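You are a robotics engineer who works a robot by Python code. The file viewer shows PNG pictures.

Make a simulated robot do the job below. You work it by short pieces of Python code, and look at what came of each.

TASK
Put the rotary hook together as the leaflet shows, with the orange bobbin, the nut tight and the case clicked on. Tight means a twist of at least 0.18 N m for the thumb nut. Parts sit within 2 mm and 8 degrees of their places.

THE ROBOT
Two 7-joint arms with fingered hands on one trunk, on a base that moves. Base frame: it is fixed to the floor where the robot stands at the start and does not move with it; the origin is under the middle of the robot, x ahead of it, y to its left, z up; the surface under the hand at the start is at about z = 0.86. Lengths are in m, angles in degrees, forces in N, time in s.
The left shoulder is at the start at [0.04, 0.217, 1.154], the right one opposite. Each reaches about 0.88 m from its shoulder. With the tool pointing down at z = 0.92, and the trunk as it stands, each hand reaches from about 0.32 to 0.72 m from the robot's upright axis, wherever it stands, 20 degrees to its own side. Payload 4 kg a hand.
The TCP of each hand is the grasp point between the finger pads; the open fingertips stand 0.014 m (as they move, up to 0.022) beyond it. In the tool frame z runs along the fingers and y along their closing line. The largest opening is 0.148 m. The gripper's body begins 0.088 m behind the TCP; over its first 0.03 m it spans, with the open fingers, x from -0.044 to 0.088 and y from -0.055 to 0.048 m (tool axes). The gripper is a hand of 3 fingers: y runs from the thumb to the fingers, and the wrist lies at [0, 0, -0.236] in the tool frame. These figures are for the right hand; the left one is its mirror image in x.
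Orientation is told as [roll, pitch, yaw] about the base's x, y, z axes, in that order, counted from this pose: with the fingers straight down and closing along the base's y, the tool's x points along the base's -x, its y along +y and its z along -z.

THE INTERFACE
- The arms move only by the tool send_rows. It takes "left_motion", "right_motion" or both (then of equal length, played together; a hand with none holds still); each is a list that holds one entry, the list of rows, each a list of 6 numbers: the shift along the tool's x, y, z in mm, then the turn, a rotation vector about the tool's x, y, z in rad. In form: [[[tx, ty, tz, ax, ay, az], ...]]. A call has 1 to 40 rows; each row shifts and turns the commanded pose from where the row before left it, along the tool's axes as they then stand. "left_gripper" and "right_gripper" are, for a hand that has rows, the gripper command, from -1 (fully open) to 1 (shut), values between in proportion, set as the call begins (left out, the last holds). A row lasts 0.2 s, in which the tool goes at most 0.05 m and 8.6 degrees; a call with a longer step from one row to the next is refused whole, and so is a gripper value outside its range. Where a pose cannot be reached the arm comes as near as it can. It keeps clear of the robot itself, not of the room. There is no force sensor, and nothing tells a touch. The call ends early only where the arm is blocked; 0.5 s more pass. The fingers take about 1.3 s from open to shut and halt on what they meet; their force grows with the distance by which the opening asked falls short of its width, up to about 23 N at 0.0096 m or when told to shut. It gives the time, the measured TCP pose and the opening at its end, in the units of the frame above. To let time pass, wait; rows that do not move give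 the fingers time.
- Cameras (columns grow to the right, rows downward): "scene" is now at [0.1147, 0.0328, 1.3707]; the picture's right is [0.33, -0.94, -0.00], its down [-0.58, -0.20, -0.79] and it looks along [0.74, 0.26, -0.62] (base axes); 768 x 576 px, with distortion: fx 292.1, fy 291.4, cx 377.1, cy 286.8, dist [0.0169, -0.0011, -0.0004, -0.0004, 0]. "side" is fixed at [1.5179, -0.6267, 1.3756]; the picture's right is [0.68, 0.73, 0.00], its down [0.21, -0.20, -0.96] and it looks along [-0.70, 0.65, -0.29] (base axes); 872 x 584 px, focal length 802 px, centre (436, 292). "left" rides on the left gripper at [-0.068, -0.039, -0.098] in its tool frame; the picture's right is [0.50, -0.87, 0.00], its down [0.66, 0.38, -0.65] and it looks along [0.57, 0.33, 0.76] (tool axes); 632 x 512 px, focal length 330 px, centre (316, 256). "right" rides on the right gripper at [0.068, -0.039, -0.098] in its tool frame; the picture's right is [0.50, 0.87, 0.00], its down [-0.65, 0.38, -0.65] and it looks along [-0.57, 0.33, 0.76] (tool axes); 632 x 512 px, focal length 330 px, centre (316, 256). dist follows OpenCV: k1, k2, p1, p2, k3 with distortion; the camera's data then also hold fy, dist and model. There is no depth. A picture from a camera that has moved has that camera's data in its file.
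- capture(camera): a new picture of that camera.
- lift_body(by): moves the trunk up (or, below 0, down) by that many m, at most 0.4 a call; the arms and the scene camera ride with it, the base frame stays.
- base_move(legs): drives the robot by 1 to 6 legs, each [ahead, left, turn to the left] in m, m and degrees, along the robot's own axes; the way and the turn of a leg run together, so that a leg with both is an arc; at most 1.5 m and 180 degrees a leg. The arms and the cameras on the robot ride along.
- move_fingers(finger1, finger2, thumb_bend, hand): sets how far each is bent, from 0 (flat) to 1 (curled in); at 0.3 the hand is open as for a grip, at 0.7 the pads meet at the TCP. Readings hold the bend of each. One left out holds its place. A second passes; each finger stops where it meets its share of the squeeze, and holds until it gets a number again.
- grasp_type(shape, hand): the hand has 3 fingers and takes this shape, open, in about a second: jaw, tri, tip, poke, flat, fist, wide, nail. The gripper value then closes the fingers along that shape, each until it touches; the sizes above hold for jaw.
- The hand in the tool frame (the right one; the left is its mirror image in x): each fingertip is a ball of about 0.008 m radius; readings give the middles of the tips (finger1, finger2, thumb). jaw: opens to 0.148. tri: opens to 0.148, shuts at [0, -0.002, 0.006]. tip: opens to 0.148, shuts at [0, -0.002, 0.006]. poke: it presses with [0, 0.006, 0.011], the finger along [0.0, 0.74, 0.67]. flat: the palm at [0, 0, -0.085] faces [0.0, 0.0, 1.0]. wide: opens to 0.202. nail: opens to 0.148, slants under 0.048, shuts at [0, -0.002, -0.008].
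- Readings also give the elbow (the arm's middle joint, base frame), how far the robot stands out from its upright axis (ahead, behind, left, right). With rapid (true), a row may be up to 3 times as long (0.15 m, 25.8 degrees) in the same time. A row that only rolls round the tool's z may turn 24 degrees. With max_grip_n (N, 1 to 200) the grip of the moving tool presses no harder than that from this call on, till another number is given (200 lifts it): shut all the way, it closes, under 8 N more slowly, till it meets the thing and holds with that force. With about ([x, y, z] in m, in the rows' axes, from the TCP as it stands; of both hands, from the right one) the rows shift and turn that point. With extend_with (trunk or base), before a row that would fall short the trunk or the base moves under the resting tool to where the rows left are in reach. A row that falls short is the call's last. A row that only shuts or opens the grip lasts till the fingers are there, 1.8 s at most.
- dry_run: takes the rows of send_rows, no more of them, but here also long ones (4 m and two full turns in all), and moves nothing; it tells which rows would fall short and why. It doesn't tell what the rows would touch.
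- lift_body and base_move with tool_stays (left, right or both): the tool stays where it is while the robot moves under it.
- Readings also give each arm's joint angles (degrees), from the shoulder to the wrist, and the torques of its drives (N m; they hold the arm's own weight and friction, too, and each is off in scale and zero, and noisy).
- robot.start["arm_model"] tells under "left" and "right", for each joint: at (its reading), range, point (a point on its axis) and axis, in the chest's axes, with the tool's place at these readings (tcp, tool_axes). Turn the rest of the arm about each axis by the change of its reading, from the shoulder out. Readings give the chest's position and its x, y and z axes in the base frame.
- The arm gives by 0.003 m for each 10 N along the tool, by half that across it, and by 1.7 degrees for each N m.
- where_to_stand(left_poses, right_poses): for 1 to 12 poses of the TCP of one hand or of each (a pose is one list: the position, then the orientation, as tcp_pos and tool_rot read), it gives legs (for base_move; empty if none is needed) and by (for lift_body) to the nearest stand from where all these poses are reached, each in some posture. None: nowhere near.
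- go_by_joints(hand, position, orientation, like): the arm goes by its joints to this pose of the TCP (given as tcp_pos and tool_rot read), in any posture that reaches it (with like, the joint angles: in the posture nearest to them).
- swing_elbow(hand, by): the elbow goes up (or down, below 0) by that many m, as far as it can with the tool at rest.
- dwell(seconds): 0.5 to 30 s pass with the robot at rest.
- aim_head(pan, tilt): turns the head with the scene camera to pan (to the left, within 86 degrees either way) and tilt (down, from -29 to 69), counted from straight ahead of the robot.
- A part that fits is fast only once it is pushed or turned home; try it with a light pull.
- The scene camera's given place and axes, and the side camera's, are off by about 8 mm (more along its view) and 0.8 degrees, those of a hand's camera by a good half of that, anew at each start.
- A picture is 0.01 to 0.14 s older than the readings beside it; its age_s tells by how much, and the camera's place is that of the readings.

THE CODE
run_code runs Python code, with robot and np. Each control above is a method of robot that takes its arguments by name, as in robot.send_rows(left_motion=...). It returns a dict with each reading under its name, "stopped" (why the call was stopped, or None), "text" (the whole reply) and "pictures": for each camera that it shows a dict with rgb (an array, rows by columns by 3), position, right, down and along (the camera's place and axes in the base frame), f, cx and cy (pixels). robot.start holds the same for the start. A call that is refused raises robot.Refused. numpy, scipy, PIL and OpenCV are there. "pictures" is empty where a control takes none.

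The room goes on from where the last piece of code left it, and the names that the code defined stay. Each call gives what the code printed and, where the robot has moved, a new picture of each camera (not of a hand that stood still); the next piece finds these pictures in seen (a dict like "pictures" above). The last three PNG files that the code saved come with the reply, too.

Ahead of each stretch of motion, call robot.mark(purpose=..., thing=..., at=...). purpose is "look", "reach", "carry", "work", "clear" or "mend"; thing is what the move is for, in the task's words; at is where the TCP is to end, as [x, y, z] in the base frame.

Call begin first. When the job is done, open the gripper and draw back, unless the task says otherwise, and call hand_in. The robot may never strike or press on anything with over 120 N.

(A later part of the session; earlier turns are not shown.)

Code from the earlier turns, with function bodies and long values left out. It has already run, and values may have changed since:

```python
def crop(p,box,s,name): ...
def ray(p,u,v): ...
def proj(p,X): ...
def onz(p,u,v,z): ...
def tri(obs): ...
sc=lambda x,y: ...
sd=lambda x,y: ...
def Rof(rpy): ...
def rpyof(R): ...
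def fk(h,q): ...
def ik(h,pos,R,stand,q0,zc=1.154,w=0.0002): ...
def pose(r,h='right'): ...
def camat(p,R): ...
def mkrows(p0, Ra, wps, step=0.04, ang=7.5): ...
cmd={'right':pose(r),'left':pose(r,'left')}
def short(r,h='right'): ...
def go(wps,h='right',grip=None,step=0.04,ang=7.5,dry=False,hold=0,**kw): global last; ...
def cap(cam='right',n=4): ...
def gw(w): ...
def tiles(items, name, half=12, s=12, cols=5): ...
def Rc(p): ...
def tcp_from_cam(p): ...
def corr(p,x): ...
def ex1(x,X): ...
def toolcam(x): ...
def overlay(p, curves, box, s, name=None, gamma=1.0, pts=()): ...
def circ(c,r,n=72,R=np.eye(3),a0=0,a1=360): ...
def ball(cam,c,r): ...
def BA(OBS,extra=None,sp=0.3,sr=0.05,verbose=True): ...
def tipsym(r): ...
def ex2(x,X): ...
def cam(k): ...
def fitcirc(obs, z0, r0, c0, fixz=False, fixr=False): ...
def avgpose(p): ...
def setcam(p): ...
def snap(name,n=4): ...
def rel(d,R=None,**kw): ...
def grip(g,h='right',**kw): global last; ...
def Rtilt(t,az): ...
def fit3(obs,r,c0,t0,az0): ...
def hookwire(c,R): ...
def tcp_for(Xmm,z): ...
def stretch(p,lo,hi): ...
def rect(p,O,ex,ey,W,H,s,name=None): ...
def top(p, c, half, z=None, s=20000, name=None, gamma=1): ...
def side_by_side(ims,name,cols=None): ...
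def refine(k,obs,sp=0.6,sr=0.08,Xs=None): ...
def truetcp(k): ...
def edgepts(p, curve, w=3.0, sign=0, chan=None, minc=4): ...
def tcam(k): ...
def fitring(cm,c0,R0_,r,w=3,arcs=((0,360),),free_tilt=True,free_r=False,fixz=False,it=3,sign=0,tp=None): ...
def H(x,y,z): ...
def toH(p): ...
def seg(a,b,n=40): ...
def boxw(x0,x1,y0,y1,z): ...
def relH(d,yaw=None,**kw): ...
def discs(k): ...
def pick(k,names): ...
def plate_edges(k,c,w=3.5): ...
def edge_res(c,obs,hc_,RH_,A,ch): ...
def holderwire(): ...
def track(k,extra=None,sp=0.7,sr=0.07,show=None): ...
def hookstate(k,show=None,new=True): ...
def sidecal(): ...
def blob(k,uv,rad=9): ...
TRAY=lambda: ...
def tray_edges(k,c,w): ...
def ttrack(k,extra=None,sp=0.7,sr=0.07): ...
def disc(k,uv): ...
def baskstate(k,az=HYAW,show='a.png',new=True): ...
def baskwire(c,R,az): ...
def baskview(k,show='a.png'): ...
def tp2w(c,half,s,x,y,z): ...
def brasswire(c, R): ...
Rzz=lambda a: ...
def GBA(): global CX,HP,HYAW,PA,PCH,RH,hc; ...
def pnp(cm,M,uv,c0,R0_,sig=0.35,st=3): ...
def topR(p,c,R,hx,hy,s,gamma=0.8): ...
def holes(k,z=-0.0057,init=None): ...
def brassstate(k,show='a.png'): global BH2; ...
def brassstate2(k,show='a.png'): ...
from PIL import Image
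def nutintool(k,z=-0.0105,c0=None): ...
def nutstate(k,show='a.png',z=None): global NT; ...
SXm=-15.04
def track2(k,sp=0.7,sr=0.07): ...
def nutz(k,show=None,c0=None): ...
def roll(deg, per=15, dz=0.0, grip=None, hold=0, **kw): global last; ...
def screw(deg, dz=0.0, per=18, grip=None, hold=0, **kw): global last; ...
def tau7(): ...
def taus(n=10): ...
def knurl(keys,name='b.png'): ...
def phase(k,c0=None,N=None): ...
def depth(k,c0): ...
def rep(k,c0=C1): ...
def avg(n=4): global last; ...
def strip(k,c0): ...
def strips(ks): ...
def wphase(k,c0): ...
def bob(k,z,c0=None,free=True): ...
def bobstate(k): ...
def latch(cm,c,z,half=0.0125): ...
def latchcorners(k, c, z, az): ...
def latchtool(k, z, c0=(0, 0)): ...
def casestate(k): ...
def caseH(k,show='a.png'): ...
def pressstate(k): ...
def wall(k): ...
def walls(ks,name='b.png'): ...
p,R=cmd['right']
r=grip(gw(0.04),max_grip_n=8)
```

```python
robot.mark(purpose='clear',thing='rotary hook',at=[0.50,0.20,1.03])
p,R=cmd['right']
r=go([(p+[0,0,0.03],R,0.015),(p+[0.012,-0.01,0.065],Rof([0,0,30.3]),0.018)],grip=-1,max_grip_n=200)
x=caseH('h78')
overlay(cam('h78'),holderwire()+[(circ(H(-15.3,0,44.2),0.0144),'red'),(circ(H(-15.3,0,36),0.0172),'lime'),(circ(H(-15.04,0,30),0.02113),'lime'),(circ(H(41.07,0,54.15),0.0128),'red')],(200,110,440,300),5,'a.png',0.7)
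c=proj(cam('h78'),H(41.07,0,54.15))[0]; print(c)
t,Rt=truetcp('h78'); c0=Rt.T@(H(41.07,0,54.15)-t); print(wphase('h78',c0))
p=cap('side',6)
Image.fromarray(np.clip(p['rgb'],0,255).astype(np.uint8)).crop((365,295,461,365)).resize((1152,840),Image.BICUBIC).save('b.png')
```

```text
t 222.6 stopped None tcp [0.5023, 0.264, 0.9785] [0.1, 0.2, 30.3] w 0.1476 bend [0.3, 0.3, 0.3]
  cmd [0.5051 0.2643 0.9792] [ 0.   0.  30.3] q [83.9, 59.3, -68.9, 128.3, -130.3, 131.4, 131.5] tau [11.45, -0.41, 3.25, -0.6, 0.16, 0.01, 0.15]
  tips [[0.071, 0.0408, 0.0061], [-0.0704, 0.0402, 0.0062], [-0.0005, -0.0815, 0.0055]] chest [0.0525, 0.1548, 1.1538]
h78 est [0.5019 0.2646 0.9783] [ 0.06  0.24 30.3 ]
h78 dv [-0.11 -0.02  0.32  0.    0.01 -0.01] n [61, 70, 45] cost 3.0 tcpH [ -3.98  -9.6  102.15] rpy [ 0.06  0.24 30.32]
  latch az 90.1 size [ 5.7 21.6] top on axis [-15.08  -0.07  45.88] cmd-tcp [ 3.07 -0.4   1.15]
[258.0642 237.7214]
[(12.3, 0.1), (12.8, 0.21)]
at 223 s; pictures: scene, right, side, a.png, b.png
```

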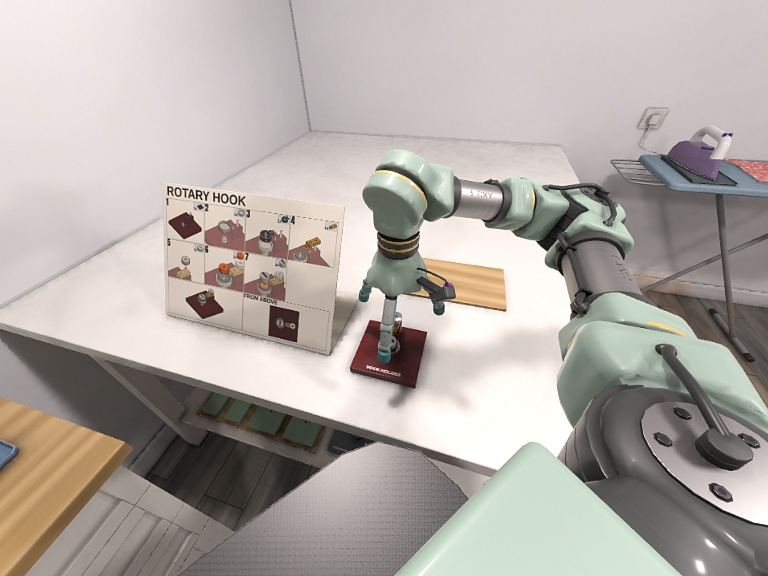

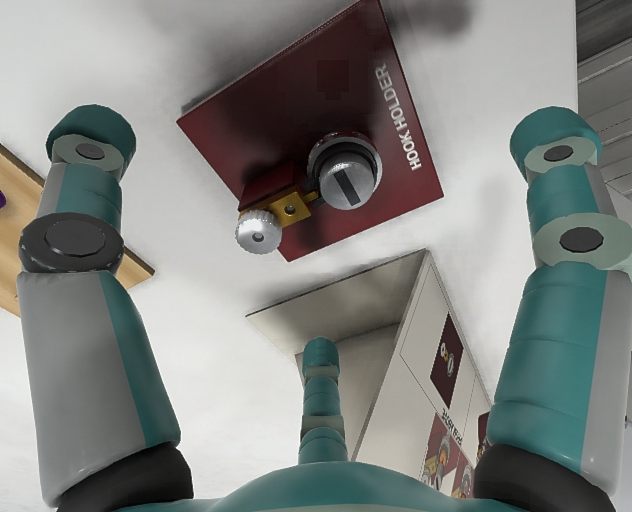

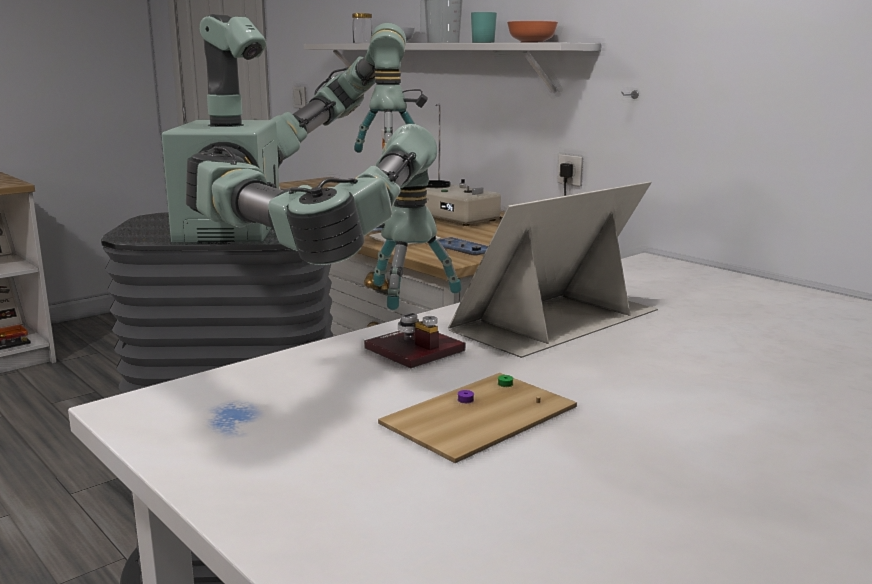

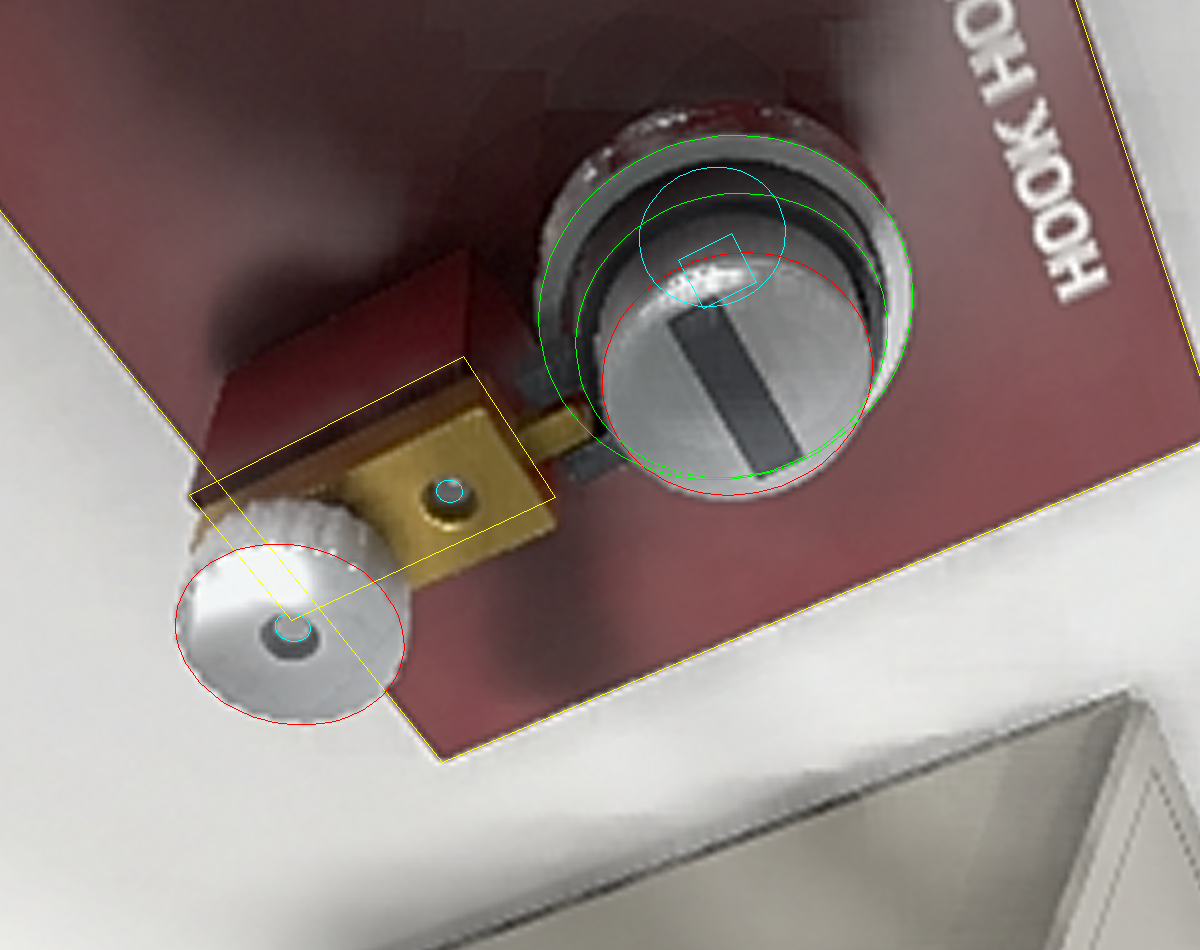

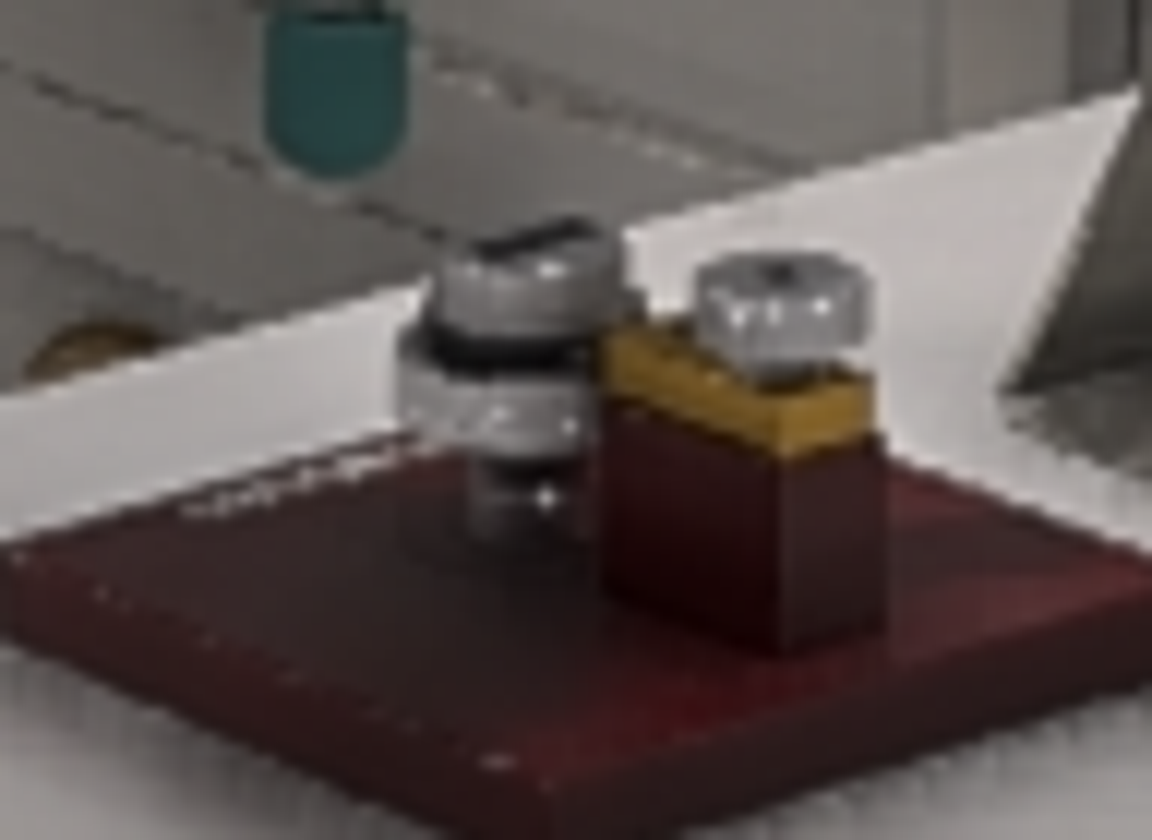

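```python
robot.mark(purpose="clear", thing="rotary hook", at=[0.50,0.20,1.03])
r=go([(np.array([0.50,0.20,1.03]),Rof([0,0,30.3]))])
print(r['text'] if isinstance(r,dict) and 'text' in r else r)
```

```text
t 223.8 stopped None tcp [0.4979, 0.199, 1.0304] [0.1, 0.2, 30.4] w 0.1477 bend [0.3, 0.3, 0.3]
  cmd [0.5  0.2  1.03] [ 0.   0.  30.3] q [91.4, 68.4, -65.2, 133.8, -123.5, 138.2, 125.9] tau [9.01, -2.02, 2.53, -1.84, 0.14, -0.02, 0.22]
  tips [[0.071, 0.0408, 0.0061], [-0.0704, 0.0402, 0.0062], [-0.0005, -0.0815, 0.0055]] chest [0.0525, 0.1544, 1.1538]
time: 223.8
left_tcp_pos: [0.0406, 0.6047, 1.1535]
left_tool_rot: [-0.2, 0.1, 50.3]
left_grip_width: 0.1477
left_shape: jaw
left_bend: [0.3, 0.3, 0.3]
left_fingertips: [[-0.0711, 0.0407, 0.0055], [0.0717, 0.0414, 0.0057], [0.0, -0.0822, 0.0056]]
left_joint angles: [120.5, 59.4, -79.6, 118.2, -117.7, 149.0, -83.7]
left_joint torques: [10.94, -5.45, 3.45, -2.61, 0.07, -0.05, 0.0]
left_elbow: [-0.2052, 0.6464, 1.2646]
right_tcp_pos: [0.4979, 0.199, 1.0304]
right_tool_rot: [0.1, 0.2, 30.4]
right_grip_width: 0.1477
right_shape: nail
right_bend: [0.3, 0.3, 0.3]
right_fingertips: [[0.071, 0.0408, 0.0061], [-0.0704, 0.0402, 0.0062], [-0.0005, -0.0815, 0.0055]]
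right_joint angles: [91.4, 68.4, -65.2, 133.8, -123.5, 138.2, 125.9]
right_joint torques: [9.01, -2.02, 2.53, -1.84, 0.14, -0.02, 0.22]
right_elbow: [0.597, -0.0481, 1.1713]
right joints allow a turn about the tool's z of: [60.0, -310.0]
trunk travel left (down, up): [-0.328, 0.177]
robot x, y, heading: [0.0494, 0.1532, 50.2]
stands out: [0.437, 0.276, 0.586, 0.617]
chest position: [0.0525, 0.1544, 1.1538]
chest axes: [[0.6385, 0.7696, -0.0032], [-0.7696, 0.6385, 0.0002], [0.0022, 0.0024, 1.0]]
head pan, tilt: [-35.0, 41.9]
at 224 s; pictures: scene, right, side
```

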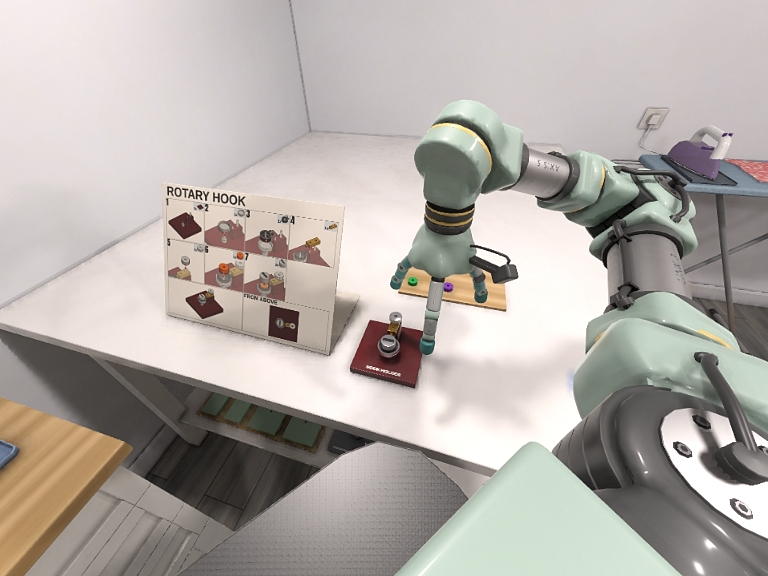

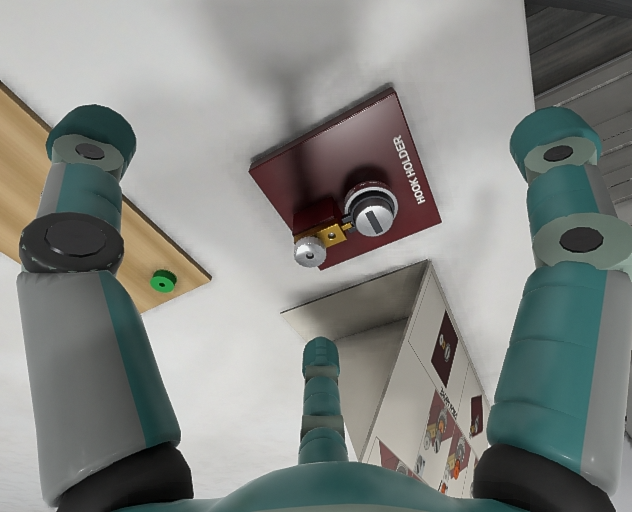

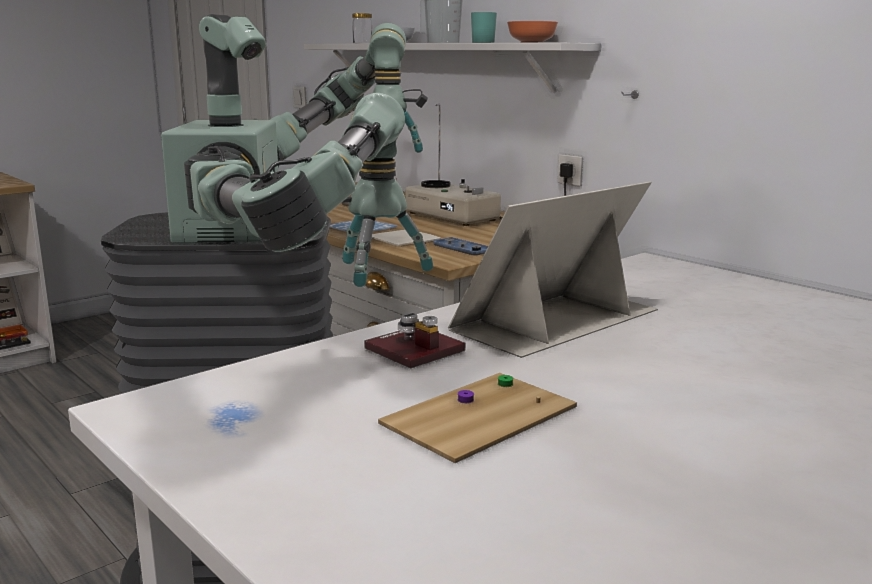

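Request:
hand_in()

```text
Handed in.
```

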